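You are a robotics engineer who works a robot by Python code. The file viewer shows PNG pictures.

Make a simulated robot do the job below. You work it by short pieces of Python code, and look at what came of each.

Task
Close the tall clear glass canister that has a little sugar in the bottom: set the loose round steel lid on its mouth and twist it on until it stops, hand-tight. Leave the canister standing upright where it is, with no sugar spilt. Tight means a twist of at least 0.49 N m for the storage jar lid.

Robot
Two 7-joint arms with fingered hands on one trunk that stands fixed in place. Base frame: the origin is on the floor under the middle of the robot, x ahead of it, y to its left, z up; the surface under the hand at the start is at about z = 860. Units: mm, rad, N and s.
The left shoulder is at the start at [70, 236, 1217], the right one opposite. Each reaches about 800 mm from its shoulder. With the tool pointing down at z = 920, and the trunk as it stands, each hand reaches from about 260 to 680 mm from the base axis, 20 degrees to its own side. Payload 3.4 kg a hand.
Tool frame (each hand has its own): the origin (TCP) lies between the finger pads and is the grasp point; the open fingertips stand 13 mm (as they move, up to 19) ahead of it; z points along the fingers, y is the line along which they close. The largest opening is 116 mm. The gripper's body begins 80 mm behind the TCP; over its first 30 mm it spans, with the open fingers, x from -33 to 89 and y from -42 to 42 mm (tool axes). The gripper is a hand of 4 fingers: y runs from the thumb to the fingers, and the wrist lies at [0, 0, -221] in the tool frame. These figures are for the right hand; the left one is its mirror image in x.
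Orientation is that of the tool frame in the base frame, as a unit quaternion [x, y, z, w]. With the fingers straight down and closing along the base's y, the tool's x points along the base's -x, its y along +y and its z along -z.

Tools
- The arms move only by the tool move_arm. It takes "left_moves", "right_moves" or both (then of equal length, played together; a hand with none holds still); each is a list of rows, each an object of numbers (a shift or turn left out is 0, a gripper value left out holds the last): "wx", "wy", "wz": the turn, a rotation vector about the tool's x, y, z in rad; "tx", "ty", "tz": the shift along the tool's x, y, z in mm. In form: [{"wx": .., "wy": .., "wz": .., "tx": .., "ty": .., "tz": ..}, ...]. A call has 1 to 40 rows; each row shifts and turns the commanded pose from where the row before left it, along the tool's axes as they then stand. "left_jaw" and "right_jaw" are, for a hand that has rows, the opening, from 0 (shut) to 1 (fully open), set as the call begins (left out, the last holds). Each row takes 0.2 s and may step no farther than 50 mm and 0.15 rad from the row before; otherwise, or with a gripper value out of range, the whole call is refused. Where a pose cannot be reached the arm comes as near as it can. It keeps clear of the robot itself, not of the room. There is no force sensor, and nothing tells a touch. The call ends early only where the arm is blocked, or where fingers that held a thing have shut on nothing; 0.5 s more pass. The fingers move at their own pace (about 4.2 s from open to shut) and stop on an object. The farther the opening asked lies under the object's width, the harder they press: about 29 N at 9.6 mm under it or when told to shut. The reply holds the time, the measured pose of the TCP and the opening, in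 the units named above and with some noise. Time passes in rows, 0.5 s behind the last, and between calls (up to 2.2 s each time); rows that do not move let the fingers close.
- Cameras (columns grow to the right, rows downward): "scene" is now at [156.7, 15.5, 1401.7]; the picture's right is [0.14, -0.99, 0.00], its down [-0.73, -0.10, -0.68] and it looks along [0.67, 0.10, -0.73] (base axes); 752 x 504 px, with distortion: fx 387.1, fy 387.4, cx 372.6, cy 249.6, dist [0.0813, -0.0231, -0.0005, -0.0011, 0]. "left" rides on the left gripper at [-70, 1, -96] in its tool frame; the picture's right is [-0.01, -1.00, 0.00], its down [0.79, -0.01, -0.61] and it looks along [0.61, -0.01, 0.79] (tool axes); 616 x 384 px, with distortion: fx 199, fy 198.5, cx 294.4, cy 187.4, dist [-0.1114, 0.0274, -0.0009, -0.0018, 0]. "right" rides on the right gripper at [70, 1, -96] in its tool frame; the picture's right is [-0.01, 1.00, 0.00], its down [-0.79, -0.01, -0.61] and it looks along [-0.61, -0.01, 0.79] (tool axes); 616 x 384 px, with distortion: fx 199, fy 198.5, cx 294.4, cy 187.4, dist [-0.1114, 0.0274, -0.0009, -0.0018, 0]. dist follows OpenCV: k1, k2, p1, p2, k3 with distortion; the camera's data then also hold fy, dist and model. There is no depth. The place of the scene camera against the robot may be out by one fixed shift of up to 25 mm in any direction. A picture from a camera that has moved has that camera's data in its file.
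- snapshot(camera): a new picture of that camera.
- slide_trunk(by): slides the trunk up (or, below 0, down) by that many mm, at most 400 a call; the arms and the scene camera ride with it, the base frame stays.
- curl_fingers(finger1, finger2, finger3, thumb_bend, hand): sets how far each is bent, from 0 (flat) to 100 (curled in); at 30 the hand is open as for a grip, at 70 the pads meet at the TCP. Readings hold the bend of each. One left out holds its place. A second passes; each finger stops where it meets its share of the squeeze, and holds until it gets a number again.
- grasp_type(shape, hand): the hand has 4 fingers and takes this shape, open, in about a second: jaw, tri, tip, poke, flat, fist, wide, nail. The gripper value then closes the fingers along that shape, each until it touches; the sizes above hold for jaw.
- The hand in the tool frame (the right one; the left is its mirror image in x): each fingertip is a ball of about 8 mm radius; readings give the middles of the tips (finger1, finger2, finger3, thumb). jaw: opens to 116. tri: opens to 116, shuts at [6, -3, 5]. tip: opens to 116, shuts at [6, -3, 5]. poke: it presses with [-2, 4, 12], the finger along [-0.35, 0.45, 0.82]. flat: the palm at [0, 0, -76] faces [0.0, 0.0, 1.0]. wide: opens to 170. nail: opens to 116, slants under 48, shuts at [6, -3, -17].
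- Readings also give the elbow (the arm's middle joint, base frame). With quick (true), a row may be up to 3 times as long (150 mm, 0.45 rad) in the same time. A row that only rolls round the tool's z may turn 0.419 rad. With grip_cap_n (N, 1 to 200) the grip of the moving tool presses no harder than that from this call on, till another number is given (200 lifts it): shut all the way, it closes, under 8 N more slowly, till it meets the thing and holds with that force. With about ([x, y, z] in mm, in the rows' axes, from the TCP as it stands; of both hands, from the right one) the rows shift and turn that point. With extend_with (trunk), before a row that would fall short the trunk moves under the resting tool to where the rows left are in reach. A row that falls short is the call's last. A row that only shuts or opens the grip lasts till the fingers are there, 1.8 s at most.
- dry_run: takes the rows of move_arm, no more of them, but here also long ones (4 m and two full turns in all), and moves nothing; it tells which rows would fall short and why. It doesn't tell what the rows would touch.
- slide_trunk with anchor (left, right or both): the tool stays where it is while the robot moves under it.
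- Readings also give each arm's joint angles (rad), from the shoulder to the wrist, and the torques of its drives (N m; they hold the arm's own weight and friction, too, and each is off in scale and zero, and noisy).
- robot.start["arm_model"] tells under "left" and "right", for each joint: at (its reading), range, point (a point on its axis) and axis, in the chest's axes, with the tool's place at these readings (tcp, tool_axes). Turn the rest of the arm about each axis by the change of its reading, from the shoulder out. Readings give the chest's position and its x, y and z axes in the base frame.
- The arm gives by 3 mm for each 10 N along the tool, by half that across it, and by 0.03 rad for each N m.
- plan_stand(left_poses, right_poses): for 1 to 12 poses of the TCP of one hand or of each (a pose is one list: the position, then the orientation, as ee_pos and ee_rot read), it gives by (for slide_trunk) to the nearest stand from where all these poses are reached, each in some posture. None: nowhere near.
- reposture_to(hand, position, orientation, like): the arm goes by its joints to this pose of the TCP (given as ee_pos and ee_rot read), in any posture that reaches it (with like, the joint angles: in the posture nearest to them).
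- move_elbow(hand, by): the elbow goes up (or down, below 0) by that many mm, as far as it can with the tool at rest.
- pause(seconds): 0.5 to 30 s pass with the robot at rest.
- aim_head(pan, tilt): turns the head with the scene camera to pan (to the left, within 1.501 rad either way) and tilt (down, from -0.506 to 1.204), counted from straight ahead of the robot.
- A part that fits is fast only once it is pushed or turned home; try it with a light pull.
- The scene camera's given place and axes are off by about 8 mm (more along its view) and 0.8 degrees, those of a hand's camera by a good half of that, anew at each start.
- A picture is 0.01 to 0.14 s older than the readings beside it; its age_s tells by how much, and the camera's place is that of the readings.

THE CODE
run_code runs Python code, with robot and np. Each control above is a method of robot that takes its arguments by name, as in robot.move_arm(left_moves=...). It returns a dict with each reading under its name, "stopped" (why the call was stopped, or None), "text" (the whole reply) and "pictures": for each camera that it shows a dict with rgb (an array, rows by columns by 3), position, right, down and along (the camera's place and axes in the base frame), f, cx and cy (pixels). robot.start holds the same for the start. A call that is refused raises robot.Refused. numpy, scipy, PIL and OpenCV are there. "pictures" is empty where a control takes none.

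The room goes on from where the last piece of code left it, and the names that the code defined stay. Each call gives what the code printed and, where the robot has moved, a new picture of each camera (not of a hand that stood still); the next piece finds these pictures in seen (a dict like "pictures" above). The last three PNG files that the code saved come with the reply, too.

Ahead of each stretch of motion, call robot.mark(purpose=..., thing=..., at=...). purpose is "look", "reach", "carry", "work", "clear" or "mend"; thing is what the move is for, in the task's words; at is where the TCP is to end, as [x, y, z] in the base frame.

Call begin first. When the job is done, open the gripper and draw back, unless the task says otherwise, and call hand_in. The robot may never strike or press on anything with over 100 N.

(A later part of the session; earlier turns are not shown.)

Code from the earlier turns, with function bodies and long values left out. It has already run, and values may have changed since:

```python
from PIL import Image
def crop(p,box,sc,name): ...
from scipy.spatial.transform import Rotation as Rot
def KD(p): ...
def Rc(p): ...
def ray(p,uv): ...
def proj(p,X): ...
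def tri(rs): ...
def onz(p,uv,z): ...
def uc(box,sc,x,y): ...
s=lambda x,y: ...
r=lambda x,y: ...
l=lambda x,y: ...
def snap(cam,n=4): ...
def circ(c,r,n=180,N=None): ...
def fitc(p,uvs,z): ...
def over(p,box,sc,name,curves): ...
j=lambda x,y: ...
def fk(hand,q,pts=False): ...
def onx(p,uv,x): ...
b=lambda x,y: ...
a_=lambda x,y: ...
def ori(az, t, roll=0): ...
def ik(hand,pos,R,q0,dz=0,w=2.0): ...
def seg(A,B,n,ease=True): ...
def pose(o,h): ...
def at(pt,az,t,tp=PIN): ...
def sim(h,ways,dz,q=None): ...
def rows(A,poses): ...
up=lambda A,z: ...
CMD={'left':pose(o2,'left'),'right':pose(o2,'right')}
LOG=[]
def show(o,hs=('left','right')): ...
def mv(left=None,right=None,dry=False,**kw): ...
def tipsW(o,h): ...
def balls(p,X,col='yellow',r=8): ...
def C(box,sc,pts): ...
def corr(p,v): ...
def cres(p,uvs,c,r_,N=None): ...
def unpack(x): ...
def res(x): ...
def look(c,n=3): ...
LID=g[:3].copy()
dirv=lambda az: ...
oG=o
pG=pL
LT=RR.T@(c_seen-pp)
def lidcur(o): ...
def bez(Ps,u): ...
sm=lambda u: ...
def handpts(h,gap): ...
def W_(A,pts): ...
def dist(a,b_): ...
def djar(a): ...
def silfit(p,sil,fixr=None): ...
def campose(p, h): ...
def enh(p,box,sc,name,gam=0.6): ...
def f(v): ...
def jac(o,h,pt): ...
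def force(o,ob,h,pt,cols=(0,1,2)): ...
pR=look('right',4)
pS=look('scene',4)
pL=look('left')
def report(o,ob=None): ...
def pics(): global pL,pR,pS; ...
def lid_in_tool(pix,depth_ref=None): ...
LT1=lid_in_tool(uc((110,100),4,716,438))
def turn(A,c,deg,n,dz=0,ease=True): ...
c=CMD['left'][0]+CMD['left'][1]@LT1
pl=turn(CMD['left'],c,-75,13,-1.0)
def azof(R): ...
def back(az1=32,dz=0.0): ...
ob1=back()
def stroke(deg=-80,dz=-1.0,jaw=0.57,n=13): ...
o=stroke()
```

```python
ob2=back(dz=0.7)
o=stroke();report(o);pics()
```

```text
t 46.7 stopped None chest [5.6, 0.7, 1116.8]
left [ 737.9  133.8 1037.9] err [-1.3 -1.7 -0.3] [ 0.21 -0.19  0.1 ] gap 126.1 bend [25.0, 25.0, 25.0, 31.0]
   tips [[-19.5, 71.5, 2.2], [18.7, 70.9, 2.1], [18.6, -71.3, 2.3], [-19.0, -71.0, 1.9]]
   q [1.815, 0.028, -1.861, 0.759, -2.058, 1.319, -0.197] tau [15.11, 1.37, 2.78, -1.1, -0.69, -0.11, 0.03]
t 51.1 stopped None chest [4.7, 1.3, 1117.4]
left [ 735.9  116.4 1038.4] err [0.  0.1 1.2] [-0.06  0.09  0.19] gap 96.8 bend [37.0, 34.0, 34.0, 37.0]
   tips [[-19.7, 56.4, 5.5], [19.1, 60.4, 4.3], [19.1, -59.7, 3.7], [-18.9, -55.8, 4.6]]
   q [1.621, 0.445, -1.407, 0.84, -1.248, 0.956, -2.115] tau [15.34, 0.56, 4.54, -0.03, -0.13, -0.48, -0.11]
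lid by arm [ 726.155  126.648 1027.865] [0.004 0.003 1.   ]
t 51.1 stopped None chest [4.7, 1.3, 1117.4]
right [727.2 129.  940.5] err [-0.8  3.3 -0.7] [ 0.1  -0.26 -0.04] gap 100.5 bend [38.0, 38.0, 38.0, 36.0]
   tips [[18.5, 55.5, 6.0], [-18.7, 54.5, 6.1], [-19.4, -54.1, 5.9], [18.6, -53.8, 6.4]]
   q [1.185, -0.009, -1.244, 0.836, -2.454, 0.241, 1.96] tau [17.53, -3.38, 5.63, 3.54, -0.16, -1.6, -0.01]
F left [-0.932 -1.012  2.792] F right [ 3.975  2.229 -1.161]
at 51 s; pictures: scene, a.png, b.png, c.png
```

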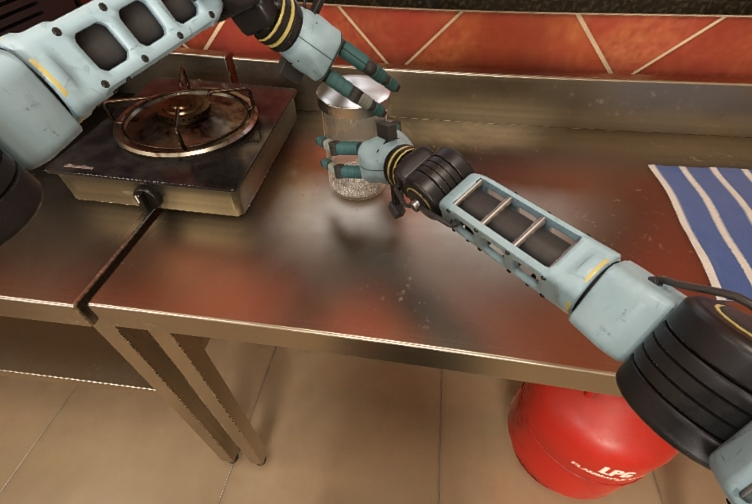

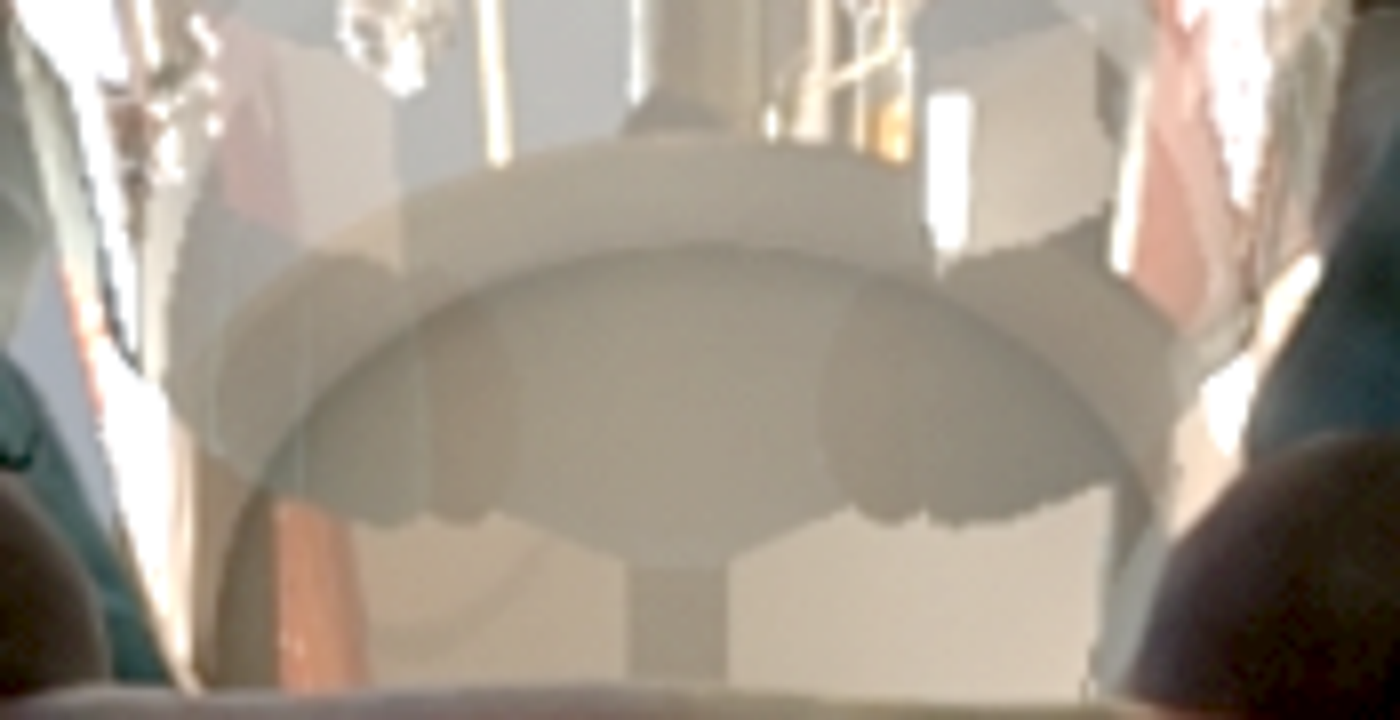

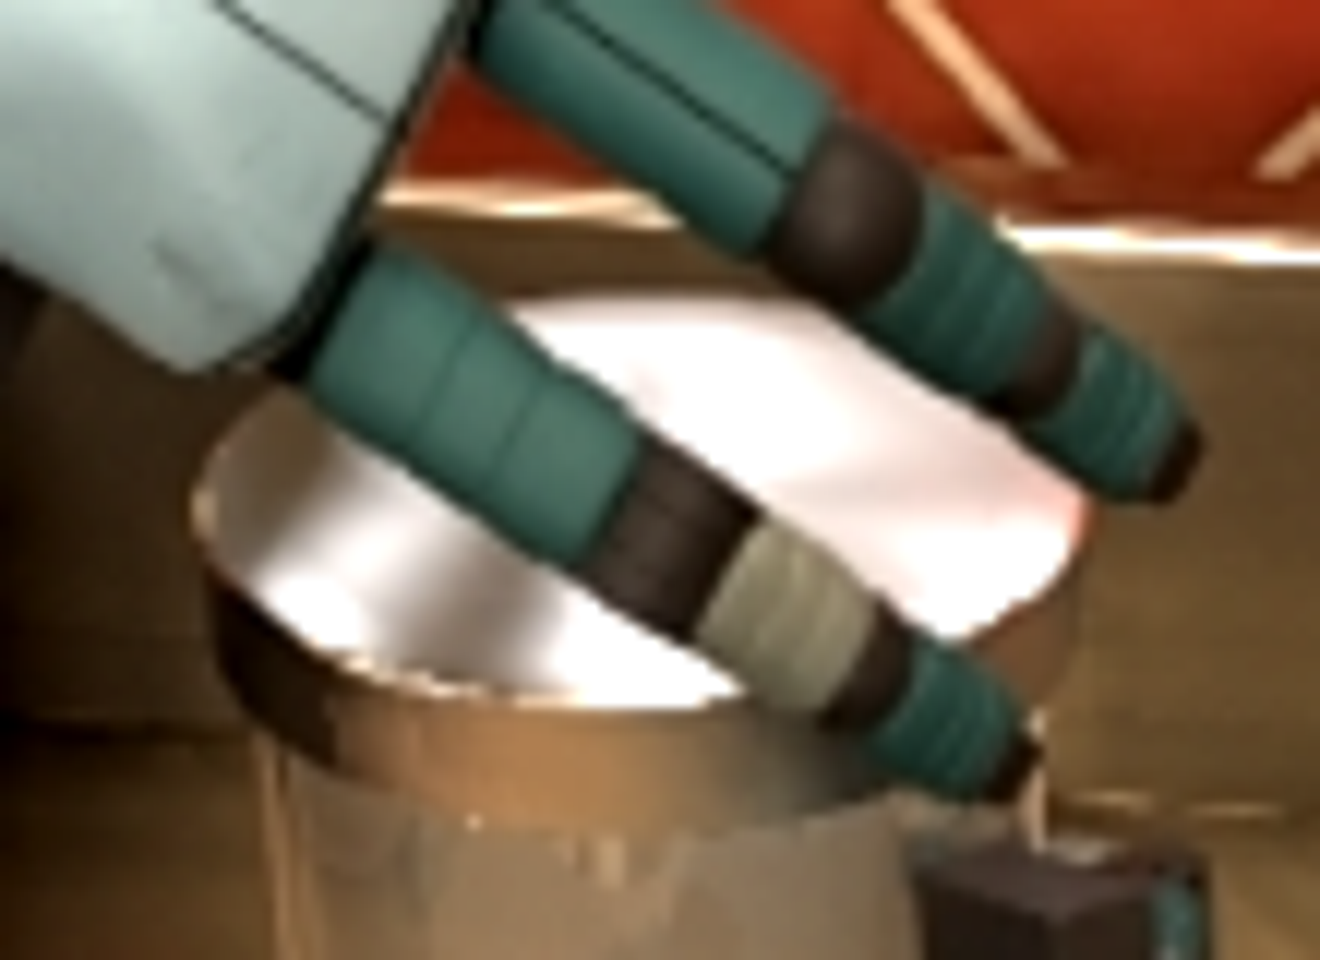

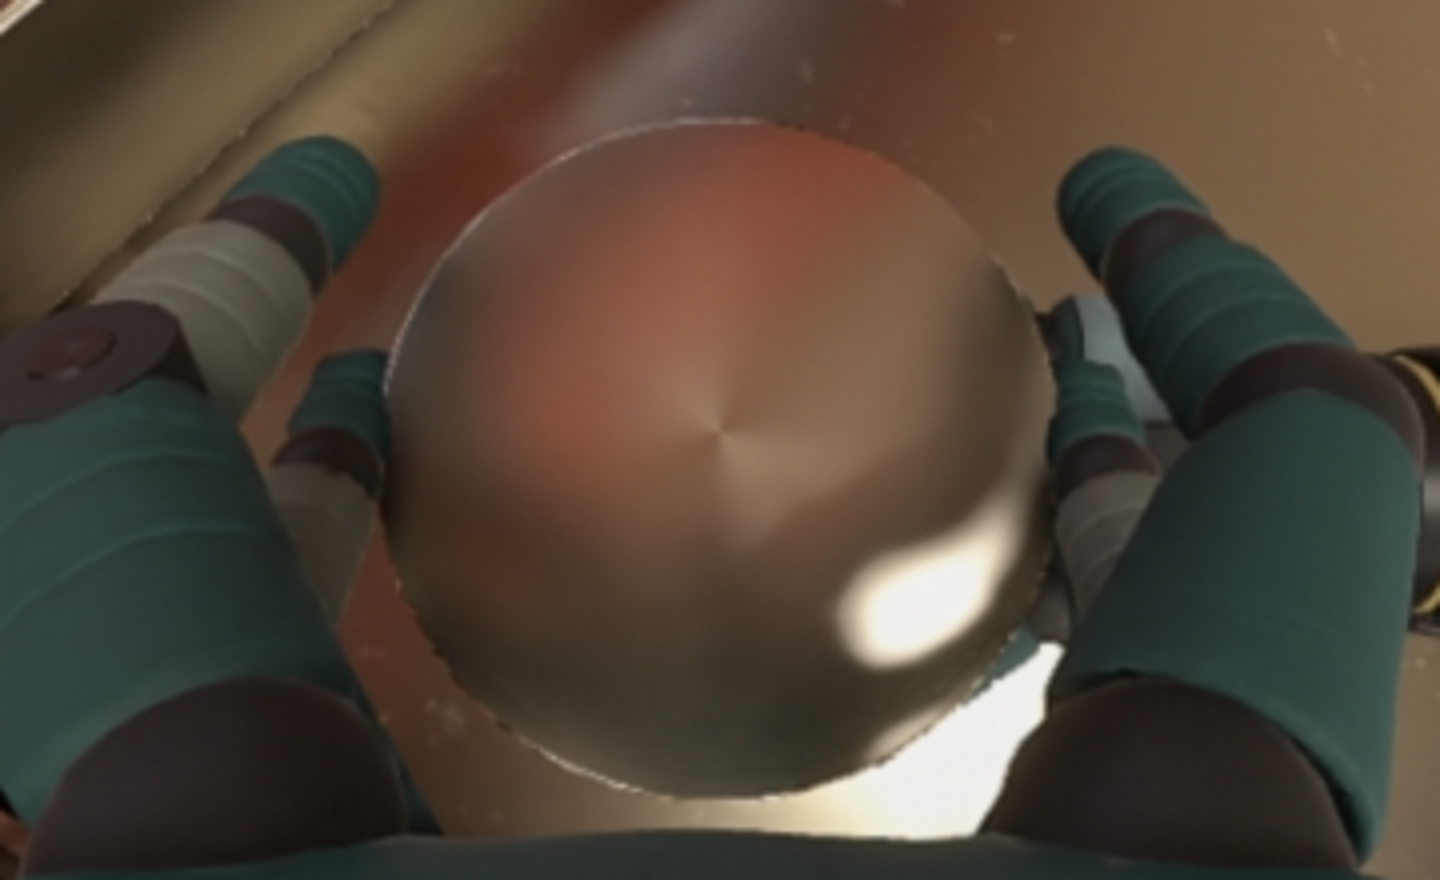

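```python
ob3=back(dz=0.5)
def watched(jaw=0.57,parts=4,lim=-0.5):
    c=CMD['left'][0]+CMD['left'][1]@LT1
    pl=turn(CMD['left'],c,-80,16,-0.8,ease=False);k=16//parts
    robot.mark(purpose='work',thing='steel lid',at=pl[-1][0].round().tolist())
    for i in range(parts):
        o=mv(([CMD['left']]*2 if i==0 else [])+pl[i*k:(i+1)*k],left_jaw=jaw)
        print('  az',round(azof(CMD['left'][1])),'right tau',o['right_joint torques'])
        if o['stopped'] or o['left_joint torques'][6]<lim: break
    return o
pre=look('right',3)
o=watched();report(o);pics()
```

```text
t 54.7 stopped None chest [6.0, 1.3, 1117.1]
left [ 737.5  133.2 1038.7] err [-1.7 -2.3  1. ] [ 0.11 -0.43 -0.12] gap 127.3 bend [25.0, 25.0, 25.0, 31.0]
   tips [[-19.1, 70.8, 2.0], [18.7, 70.3, 1.1], [19.2, -70.6, 1.4], [-19.1, -71.2, 1.8]]
   q [1.833, 0.028, -1.901, 0.77, -2.023, 1.304, -0.183] tau [14.03, 0.74, 2.81, -1.53, -0.7, 0.12, 0.07]
t 57.3 stopped None chest [6.0, 1.6, 1117.1]
left [ 739.8  128.7 1038. ] err [-1.2 -1.9  0.5] [ 0.5  -0.55  0.36] gap 96.1 bend [36.0, 34.0, 34.0, 37.0]
   tips [[-18.9, 57.2, 3.9], [18.8, 59.9, 4.5], [19.7, -60.7, 2.6], [-19.5, -56.0, 3.6]]
   q [1.869, 0.269, -1.874, 1.091, -2.033, 1.089, -0.356] tau [14.34, 0.16, 5.11, -0.85, -0.42, -0.58, 0.02]
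  az 12 right tau [17.74, -4.71, 5.02, 4.66, -0.19, -1.83, -0.15]
t 59.7 stopped None chest [6.3, 0.2, 1117.2]
left [ 740.6  123.5 1037.9] err [-0.4 -1.8  0.6] [ 0.39 -0.18  0.35] gap 96.3 bend [36.0, 35.0, 34.0, 37.0]
   tips [[-18.9, 57.2, 3.9], [19.0, 59.3, 3.2], [19.5, -60.4, 4.0], [-19.5, -56.0, 3.6]]
   q [1.843, 0.435, -1.808, 1.196, -1.909, 0.866, -0.744] tau [14.02, -1.49, 5.4, -0.59, -0.18, -0.73, -0.02]
  az -8 right tau [17.35, -4.61, 5.7, 5.23, -0.35, -1.94, -0.14]
t 61.1 stopped None chest [6.5, 0.4, 1117.2]
left [ 739.5  118.4 1037.5] err [ 0.3 -2.   0.4] [ 0.36 -0.16  0.6 ] gap 96.2 bend [36.0, 35.0, 35.0, 37.0]
   tips [[-18.9, 57.2, 3.9], [19.2, 60.5, 3.9], [19.1, -58.9, 3.5], [-19.5, -56.0, 3.6]]
   q [1.751, 0.513, -1.663, 1.126, -1.58, 0.768, -1.384] tau [13.46, -0.72, 5.69, 0.16, 0.11, -0.69, 0.04]
  az -28 right tau [17.88, -4.53, 6.55, 4.73, -0.32, -1.92, 0.01]
t 62.5 stopped None chest [6.1, 0.4, 1117.2]
left [ 736.3  114.2 1038. ] err [ 0.4 -2.1  1.1] [ 0.23 -0.32  0.94] gap 96.5 bend [36.0, 34.0, 35.0, 37.0]
   tips [[-18.9, 57.2, 3.9], [19.2, 60.5, 3.9], [19.1, -58.9, 3.5], [-19.5, -56.0, 3.6]]
   q [1.632, 0.449, -1.44, 0.857, -1.244, 0.929, -2.093] tau [12.5, -0.73, 3.6, 1.07, 0.41, 1.09, -0.3]
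  az -48 right tau [18.17, -2.73, 6.6, 3.83, -0.37, -1.88, 0.07]
lid by arm [ 726.499  124.374 1027.446] [-0.004 -0.002  1.   ]
t 62.5 stopped None chest [6.1, 0.4, 1117.2]
right [729.7 127.4 939.4] err [ 1.7  1.7 -1.8] [ 0.09 -0.41 -1.17] gap 100.7 bend [38.0, 37.0, 38.0, 36.0]
   tips [[18.5, 55.5, 6.0], [-18.7, 54.5, 6.1], [-19.4, -54.1, 5.9], [17.9, -53.9, 6.3]]
   q [1.171, -0.023, -1.211, 0.822, -2.51, 0.25, 1.979] tau [18.17, -2.73, 6.6, 3.83, -0.37, -1.88, 0.07]
F left [-6.464 -1.863 -0.323] F right [ 2.375 -0.077  1.243]
at 63 s; pictures: scene, a.png, b.png, c.png
```

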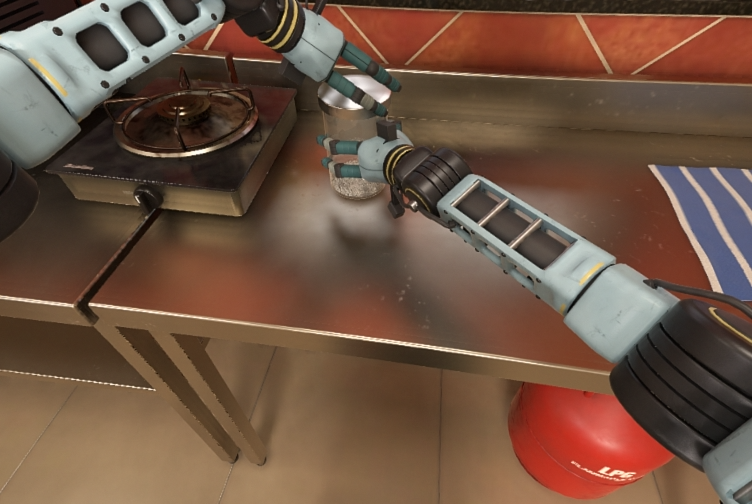

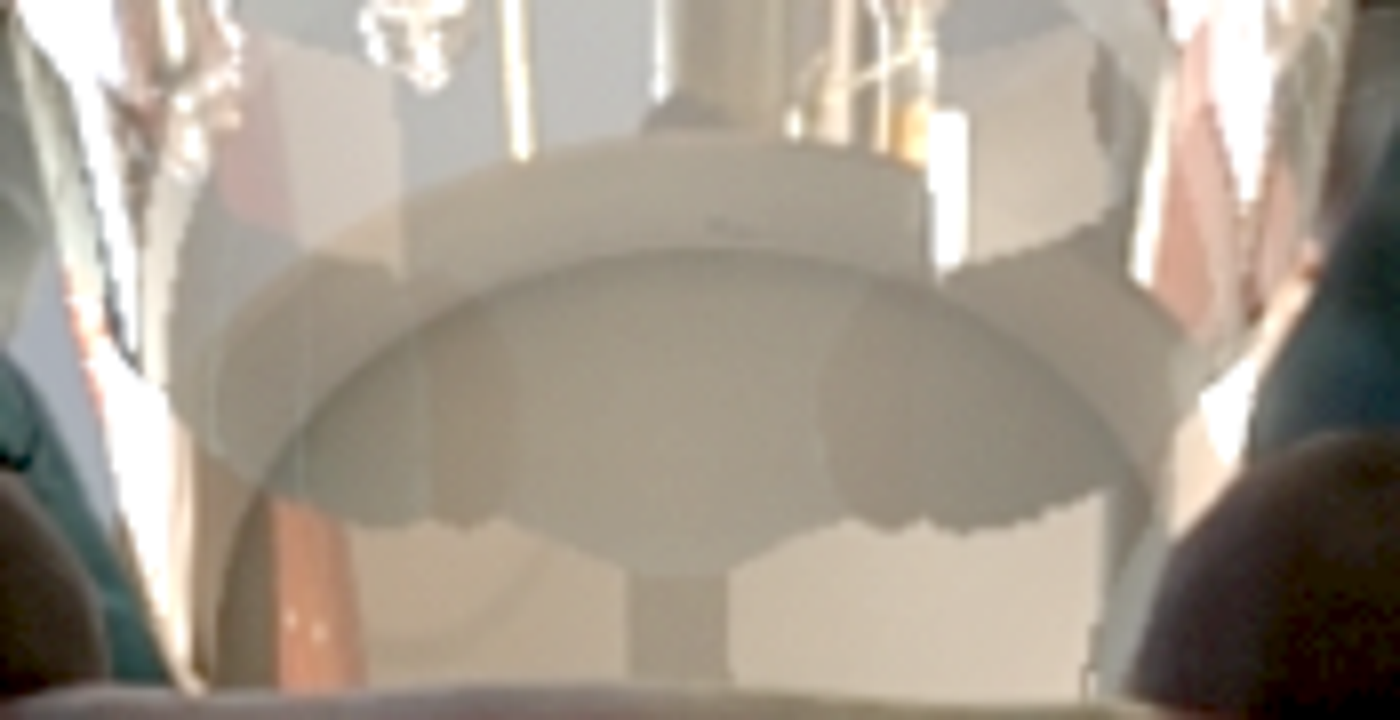

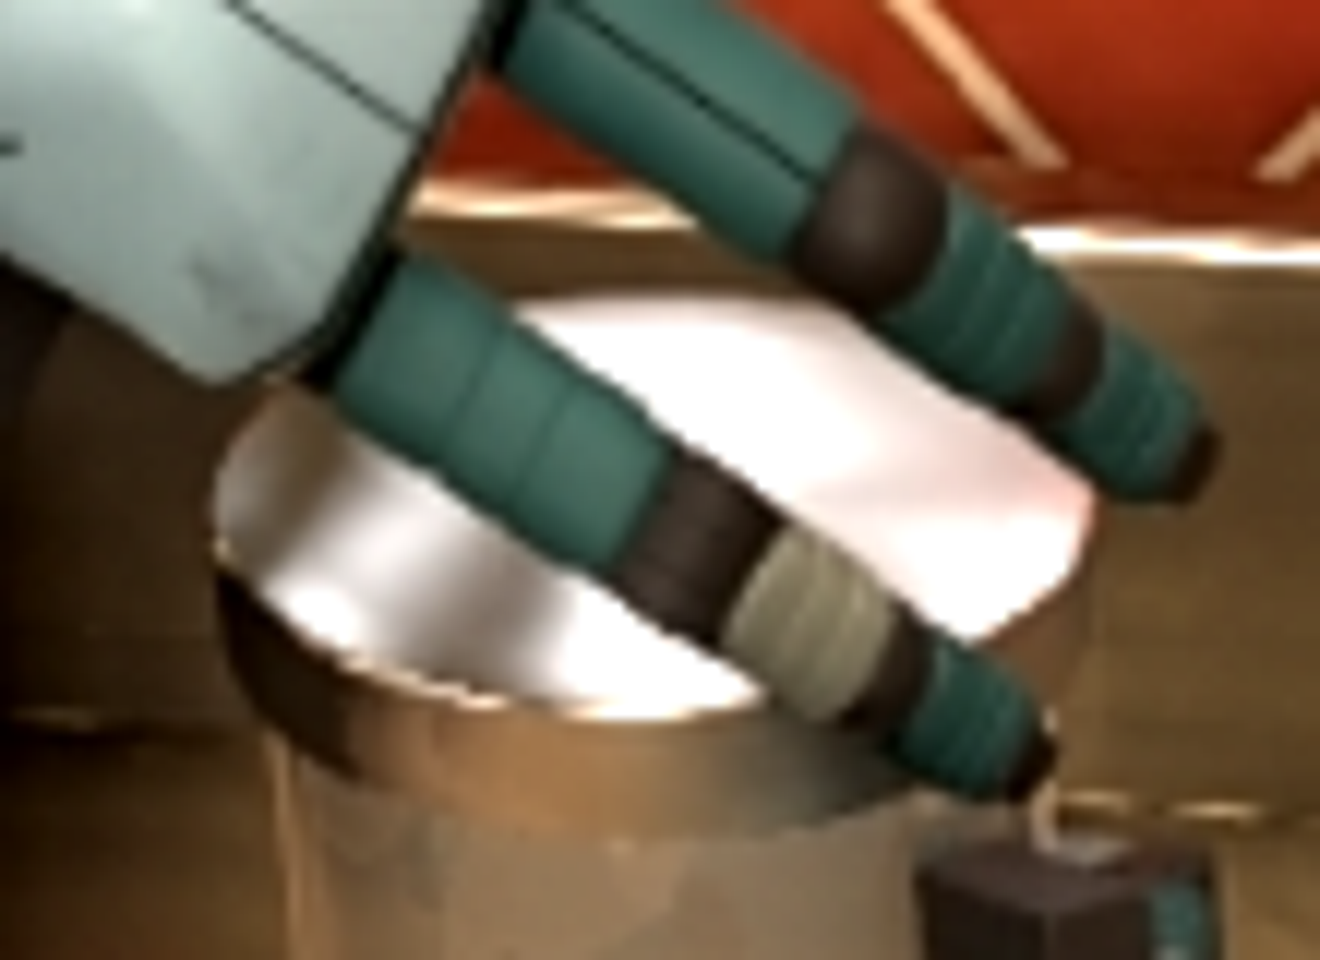

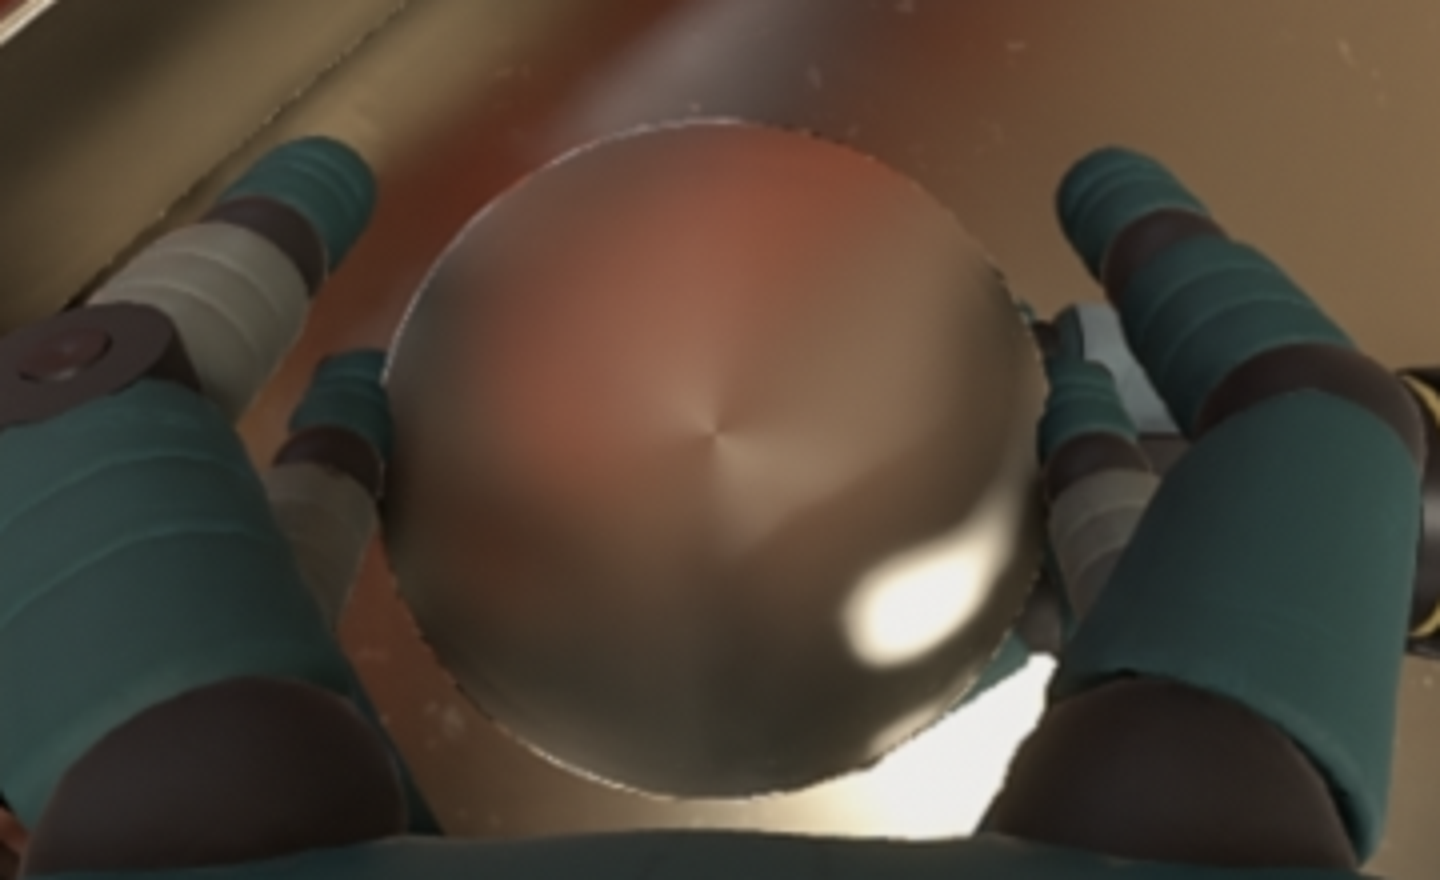

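```python
oA=o;pRA=pR
c=CMD['left'][0]+CMD['left'][1]@LT1
pl=turn(CMD['left'],c,-5,4,0,ease=False)
mv(pl,dry=True)
robot.mark(purpose='work',thing='steel lid',at=pl[-1][0].round().tolist())
o=mv(pl);report(o);pics();oB=o
base=[x for x in LOG if abs(x['time']-51.1)<.2][0]
for x in (oA,oB): print('wrench left',force(x,base,'left',[727,125,1020],(0,1,2,5)),'right',force(x,base,'right',[727,125,1020],(0,1,2,5)))
Image.fromarray(np.vstack([q['rgb'][0:100,160:410] for q in (pre,pRA,pR)])).resize((1000,1200),Image.BICUBIC).save('a.png')
```

```text
every row is in reach
left fingertips at the last pose, as now bent (base frame): [[789.0, 136.0, 1050.0], [777.0, 157.0, 1021.0], [682.0, 85.0, 1020.0], [699.0, 68.0, 1049.0]]
t 63.8 stopped None chest [6.5, 0.3, 1117.2]
left [ 737.8  113.7 1037.5] err [ 3.  -1.8  0.6] [ 0.09 -0.32  1.15] gap 96.5 bend [36.0, 35.0, 35.0, 37.0]
   tips [[-18.9, 57.2, 3.9], [19.2, 60.5, 3.9], [19.1, -58.9, 3.5], [-19.5, -56.0, 3.6]]
   q [1.621, 0.389, -1.386, 0.719, -1.178, 1.014, -2.267] tau [14.45, -0.59, 3.42, 1.21, 0.36, 0.85, -0.47]
lid by arm [ 728.88   124.636 1026.927] [-0.003  0.001  1.   ]
t 63.8 stopped None chest [6.5, 0.3, 1117.2]
right [731.7 126.3 941. ] err [ 3.7  0.6 -0.2] [ 0.05 -0.35 -1.35] gap 100.7 bend [38.0, 37.0, 38.0, 36.0]
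   tips [[18.5, 55.5, 6.0], [-18.7, 54.5, 6.1], [-19.4, -54.1, 5.9], [17.9, -53.9, 6.3]]
   q [1.169, -0.028, -1.203, 0.817, -2.522, 0.255, 1.984] tau [18.12, -3.05, 6.48, 3.85, -0.37, -1.78, -0.02]
F left [-4.5   -2.128  0.9  ] F right [3.248 0.845 0.653]
wrench left [-6.02  -0.203 -2.575 -0.452] right [-5.841 -3.431  1.893 -0.679]
wrench left [-4.885 -0.062 -0.951 -0.691] right [-2.399 -1.739  1.246 -0.071]
at 64 s; pictures: scene, left, b.png, c.png, a.png
```

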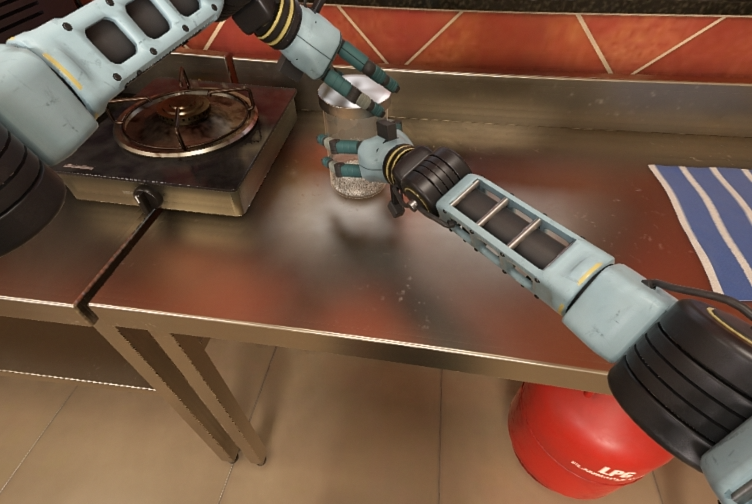

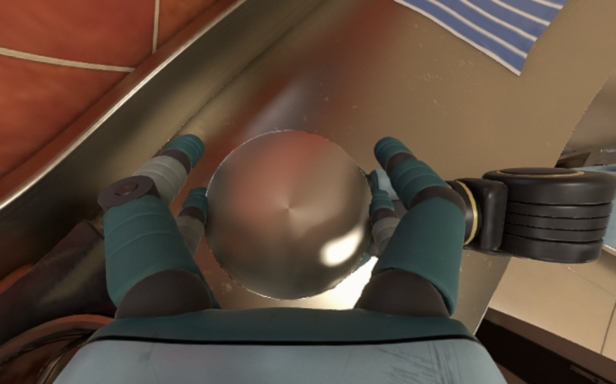

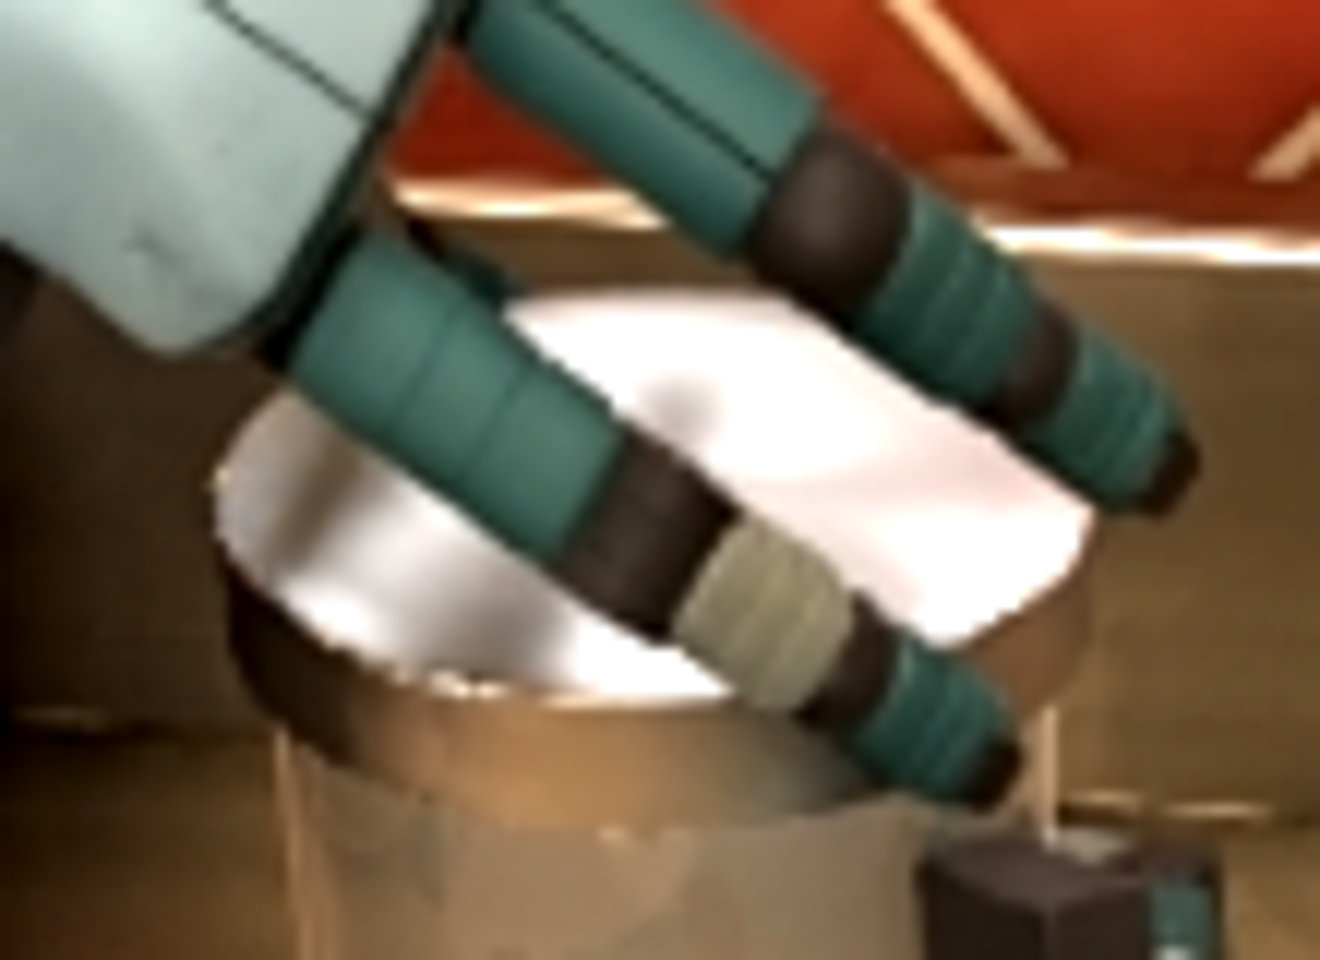

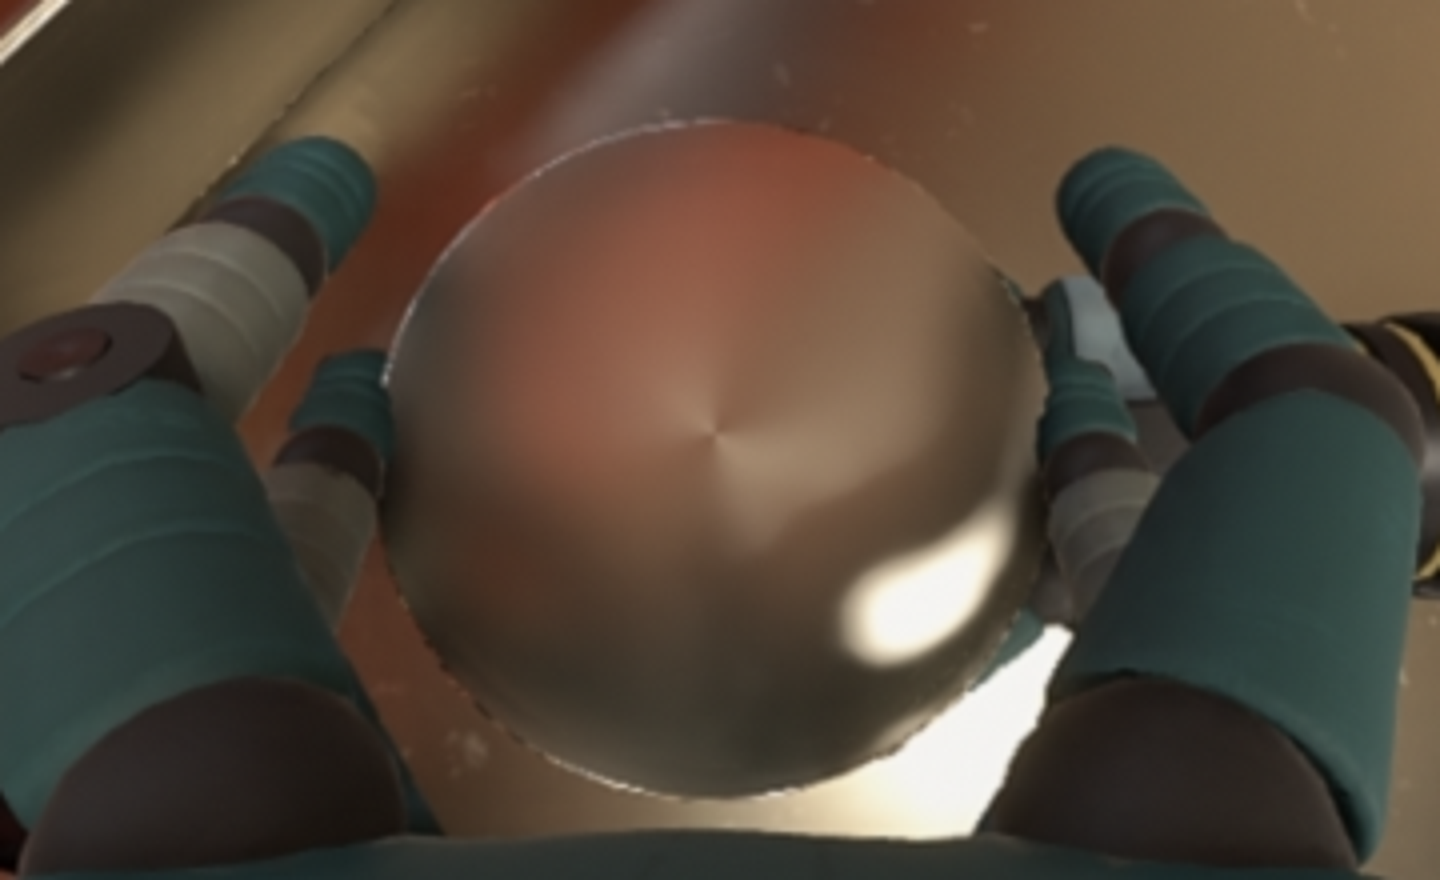

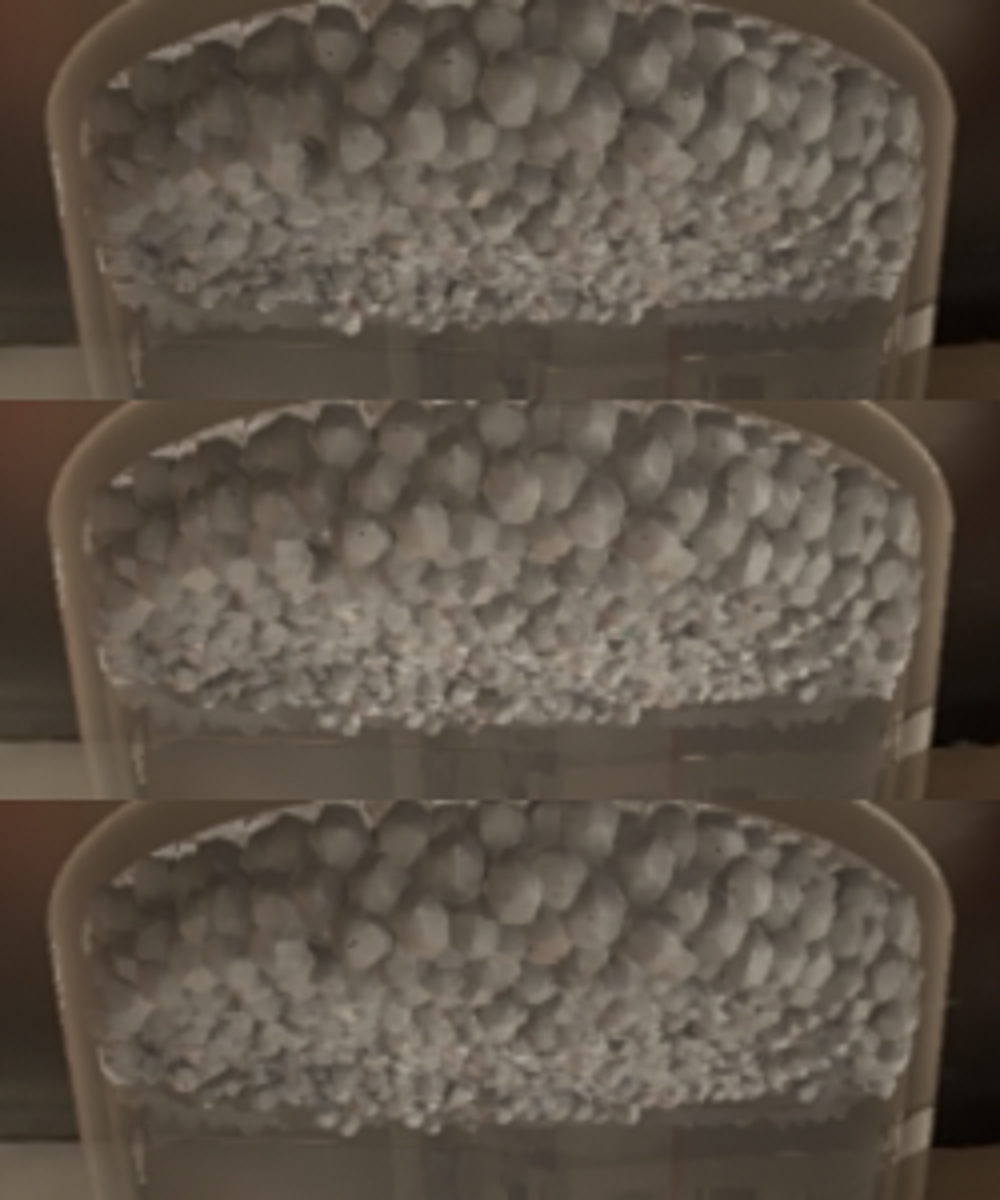

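```python
c=CMD['left'][0]+CMD['left'][1]@LT1
pl=turn(CMD['left'],c,-7,5,0,ease=False)
d=robot.dry_run(left_moves=rows(CMD['left'],pl))['text'];print(d)
print('hand gap',dist(W_(pl[-1],handpts('left',105)),W_(pose(oB,'right'),handpts('right',95))))
if d.startswith('every'):
    robot.mark(purpose='work',thing='steel lid',at=pl[-1][0].round().tolist())
    pRB=pR;pLB=pL
    o=mv(pl);report(o);pics();oC=o
    print('wrench left',force(o,base,'left',[727,125,1020],(0,1,2,5)))
    Image.fromarray(np.vstack([q['rgb'][0:100,160:410] for q in (pre,pRB,pR)])).resize((1000,1200),Image.BICUBIC).save('a.png')
```

```text
every row is in reach
left fingertips at the last pose, as now bent (base frame): [[790.0, 128.0, 1050.0], [781.0, 150.0, 1021.0], [678.0, 91.0, 1020.0], [692.0, 71.0, 1049.0]]
hand gap 17.280992682513684
t 65.4 stopped None chest [6.0, 0.1, 1117.2]
left [ 739.2  111.3 1037.6] err [ 5.9 -3.3  0.7] [-0.04  0.12  1.55] gap 96.6 bend [36.0, 35.0, 35.0, 37.0]
   tips [[-18.9, 57.2, 3.9], [18.7, 58.2, 3.7], [19.1, -58.9, 3.5], [-19.5, -56.0, 3.6]]
   q [1.646, 0.182, -1.312, 0.29, -1.096, 1.197, -2.578] tau [15.31, 0.21, 1.28, 0.86, -0.19, -0.36, -0.59]
lid by arm [ 731.511  123.172 1027.069] [0.005 0.003 1.   ]
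t 65.4 stopped None chest [6.0, 0.1, 1117.2]
right [732.1 126.4 941.3] err [4.1 0.7 0.1] [ 0.07 -0.   -1.54] gap 100.7 bend [38.0, 38.0, 38.0, 36.0]
   tips [[18.5, 55.5, 6.0], [-18.7, 54.5, 6.1], [-19.4, -54.1, 5.9], [17.9, -53.9, 6.3]]
   q [1.175, -0.031, -1.208, 0.806, -2.506, 0.255, 1.981] tau [15.29, -4.24, 4.47, 5.32, -0.3, -1.55, -0.24]
F left [ 4.337 -2.876 -0.604] F right [-6.906 -1.948 -0.34 ]
wrench left [ 2.145 -0.41  -2.008 -0.687]
at 65 s; pictures: scene, left, b.png, c.png, a.png
```

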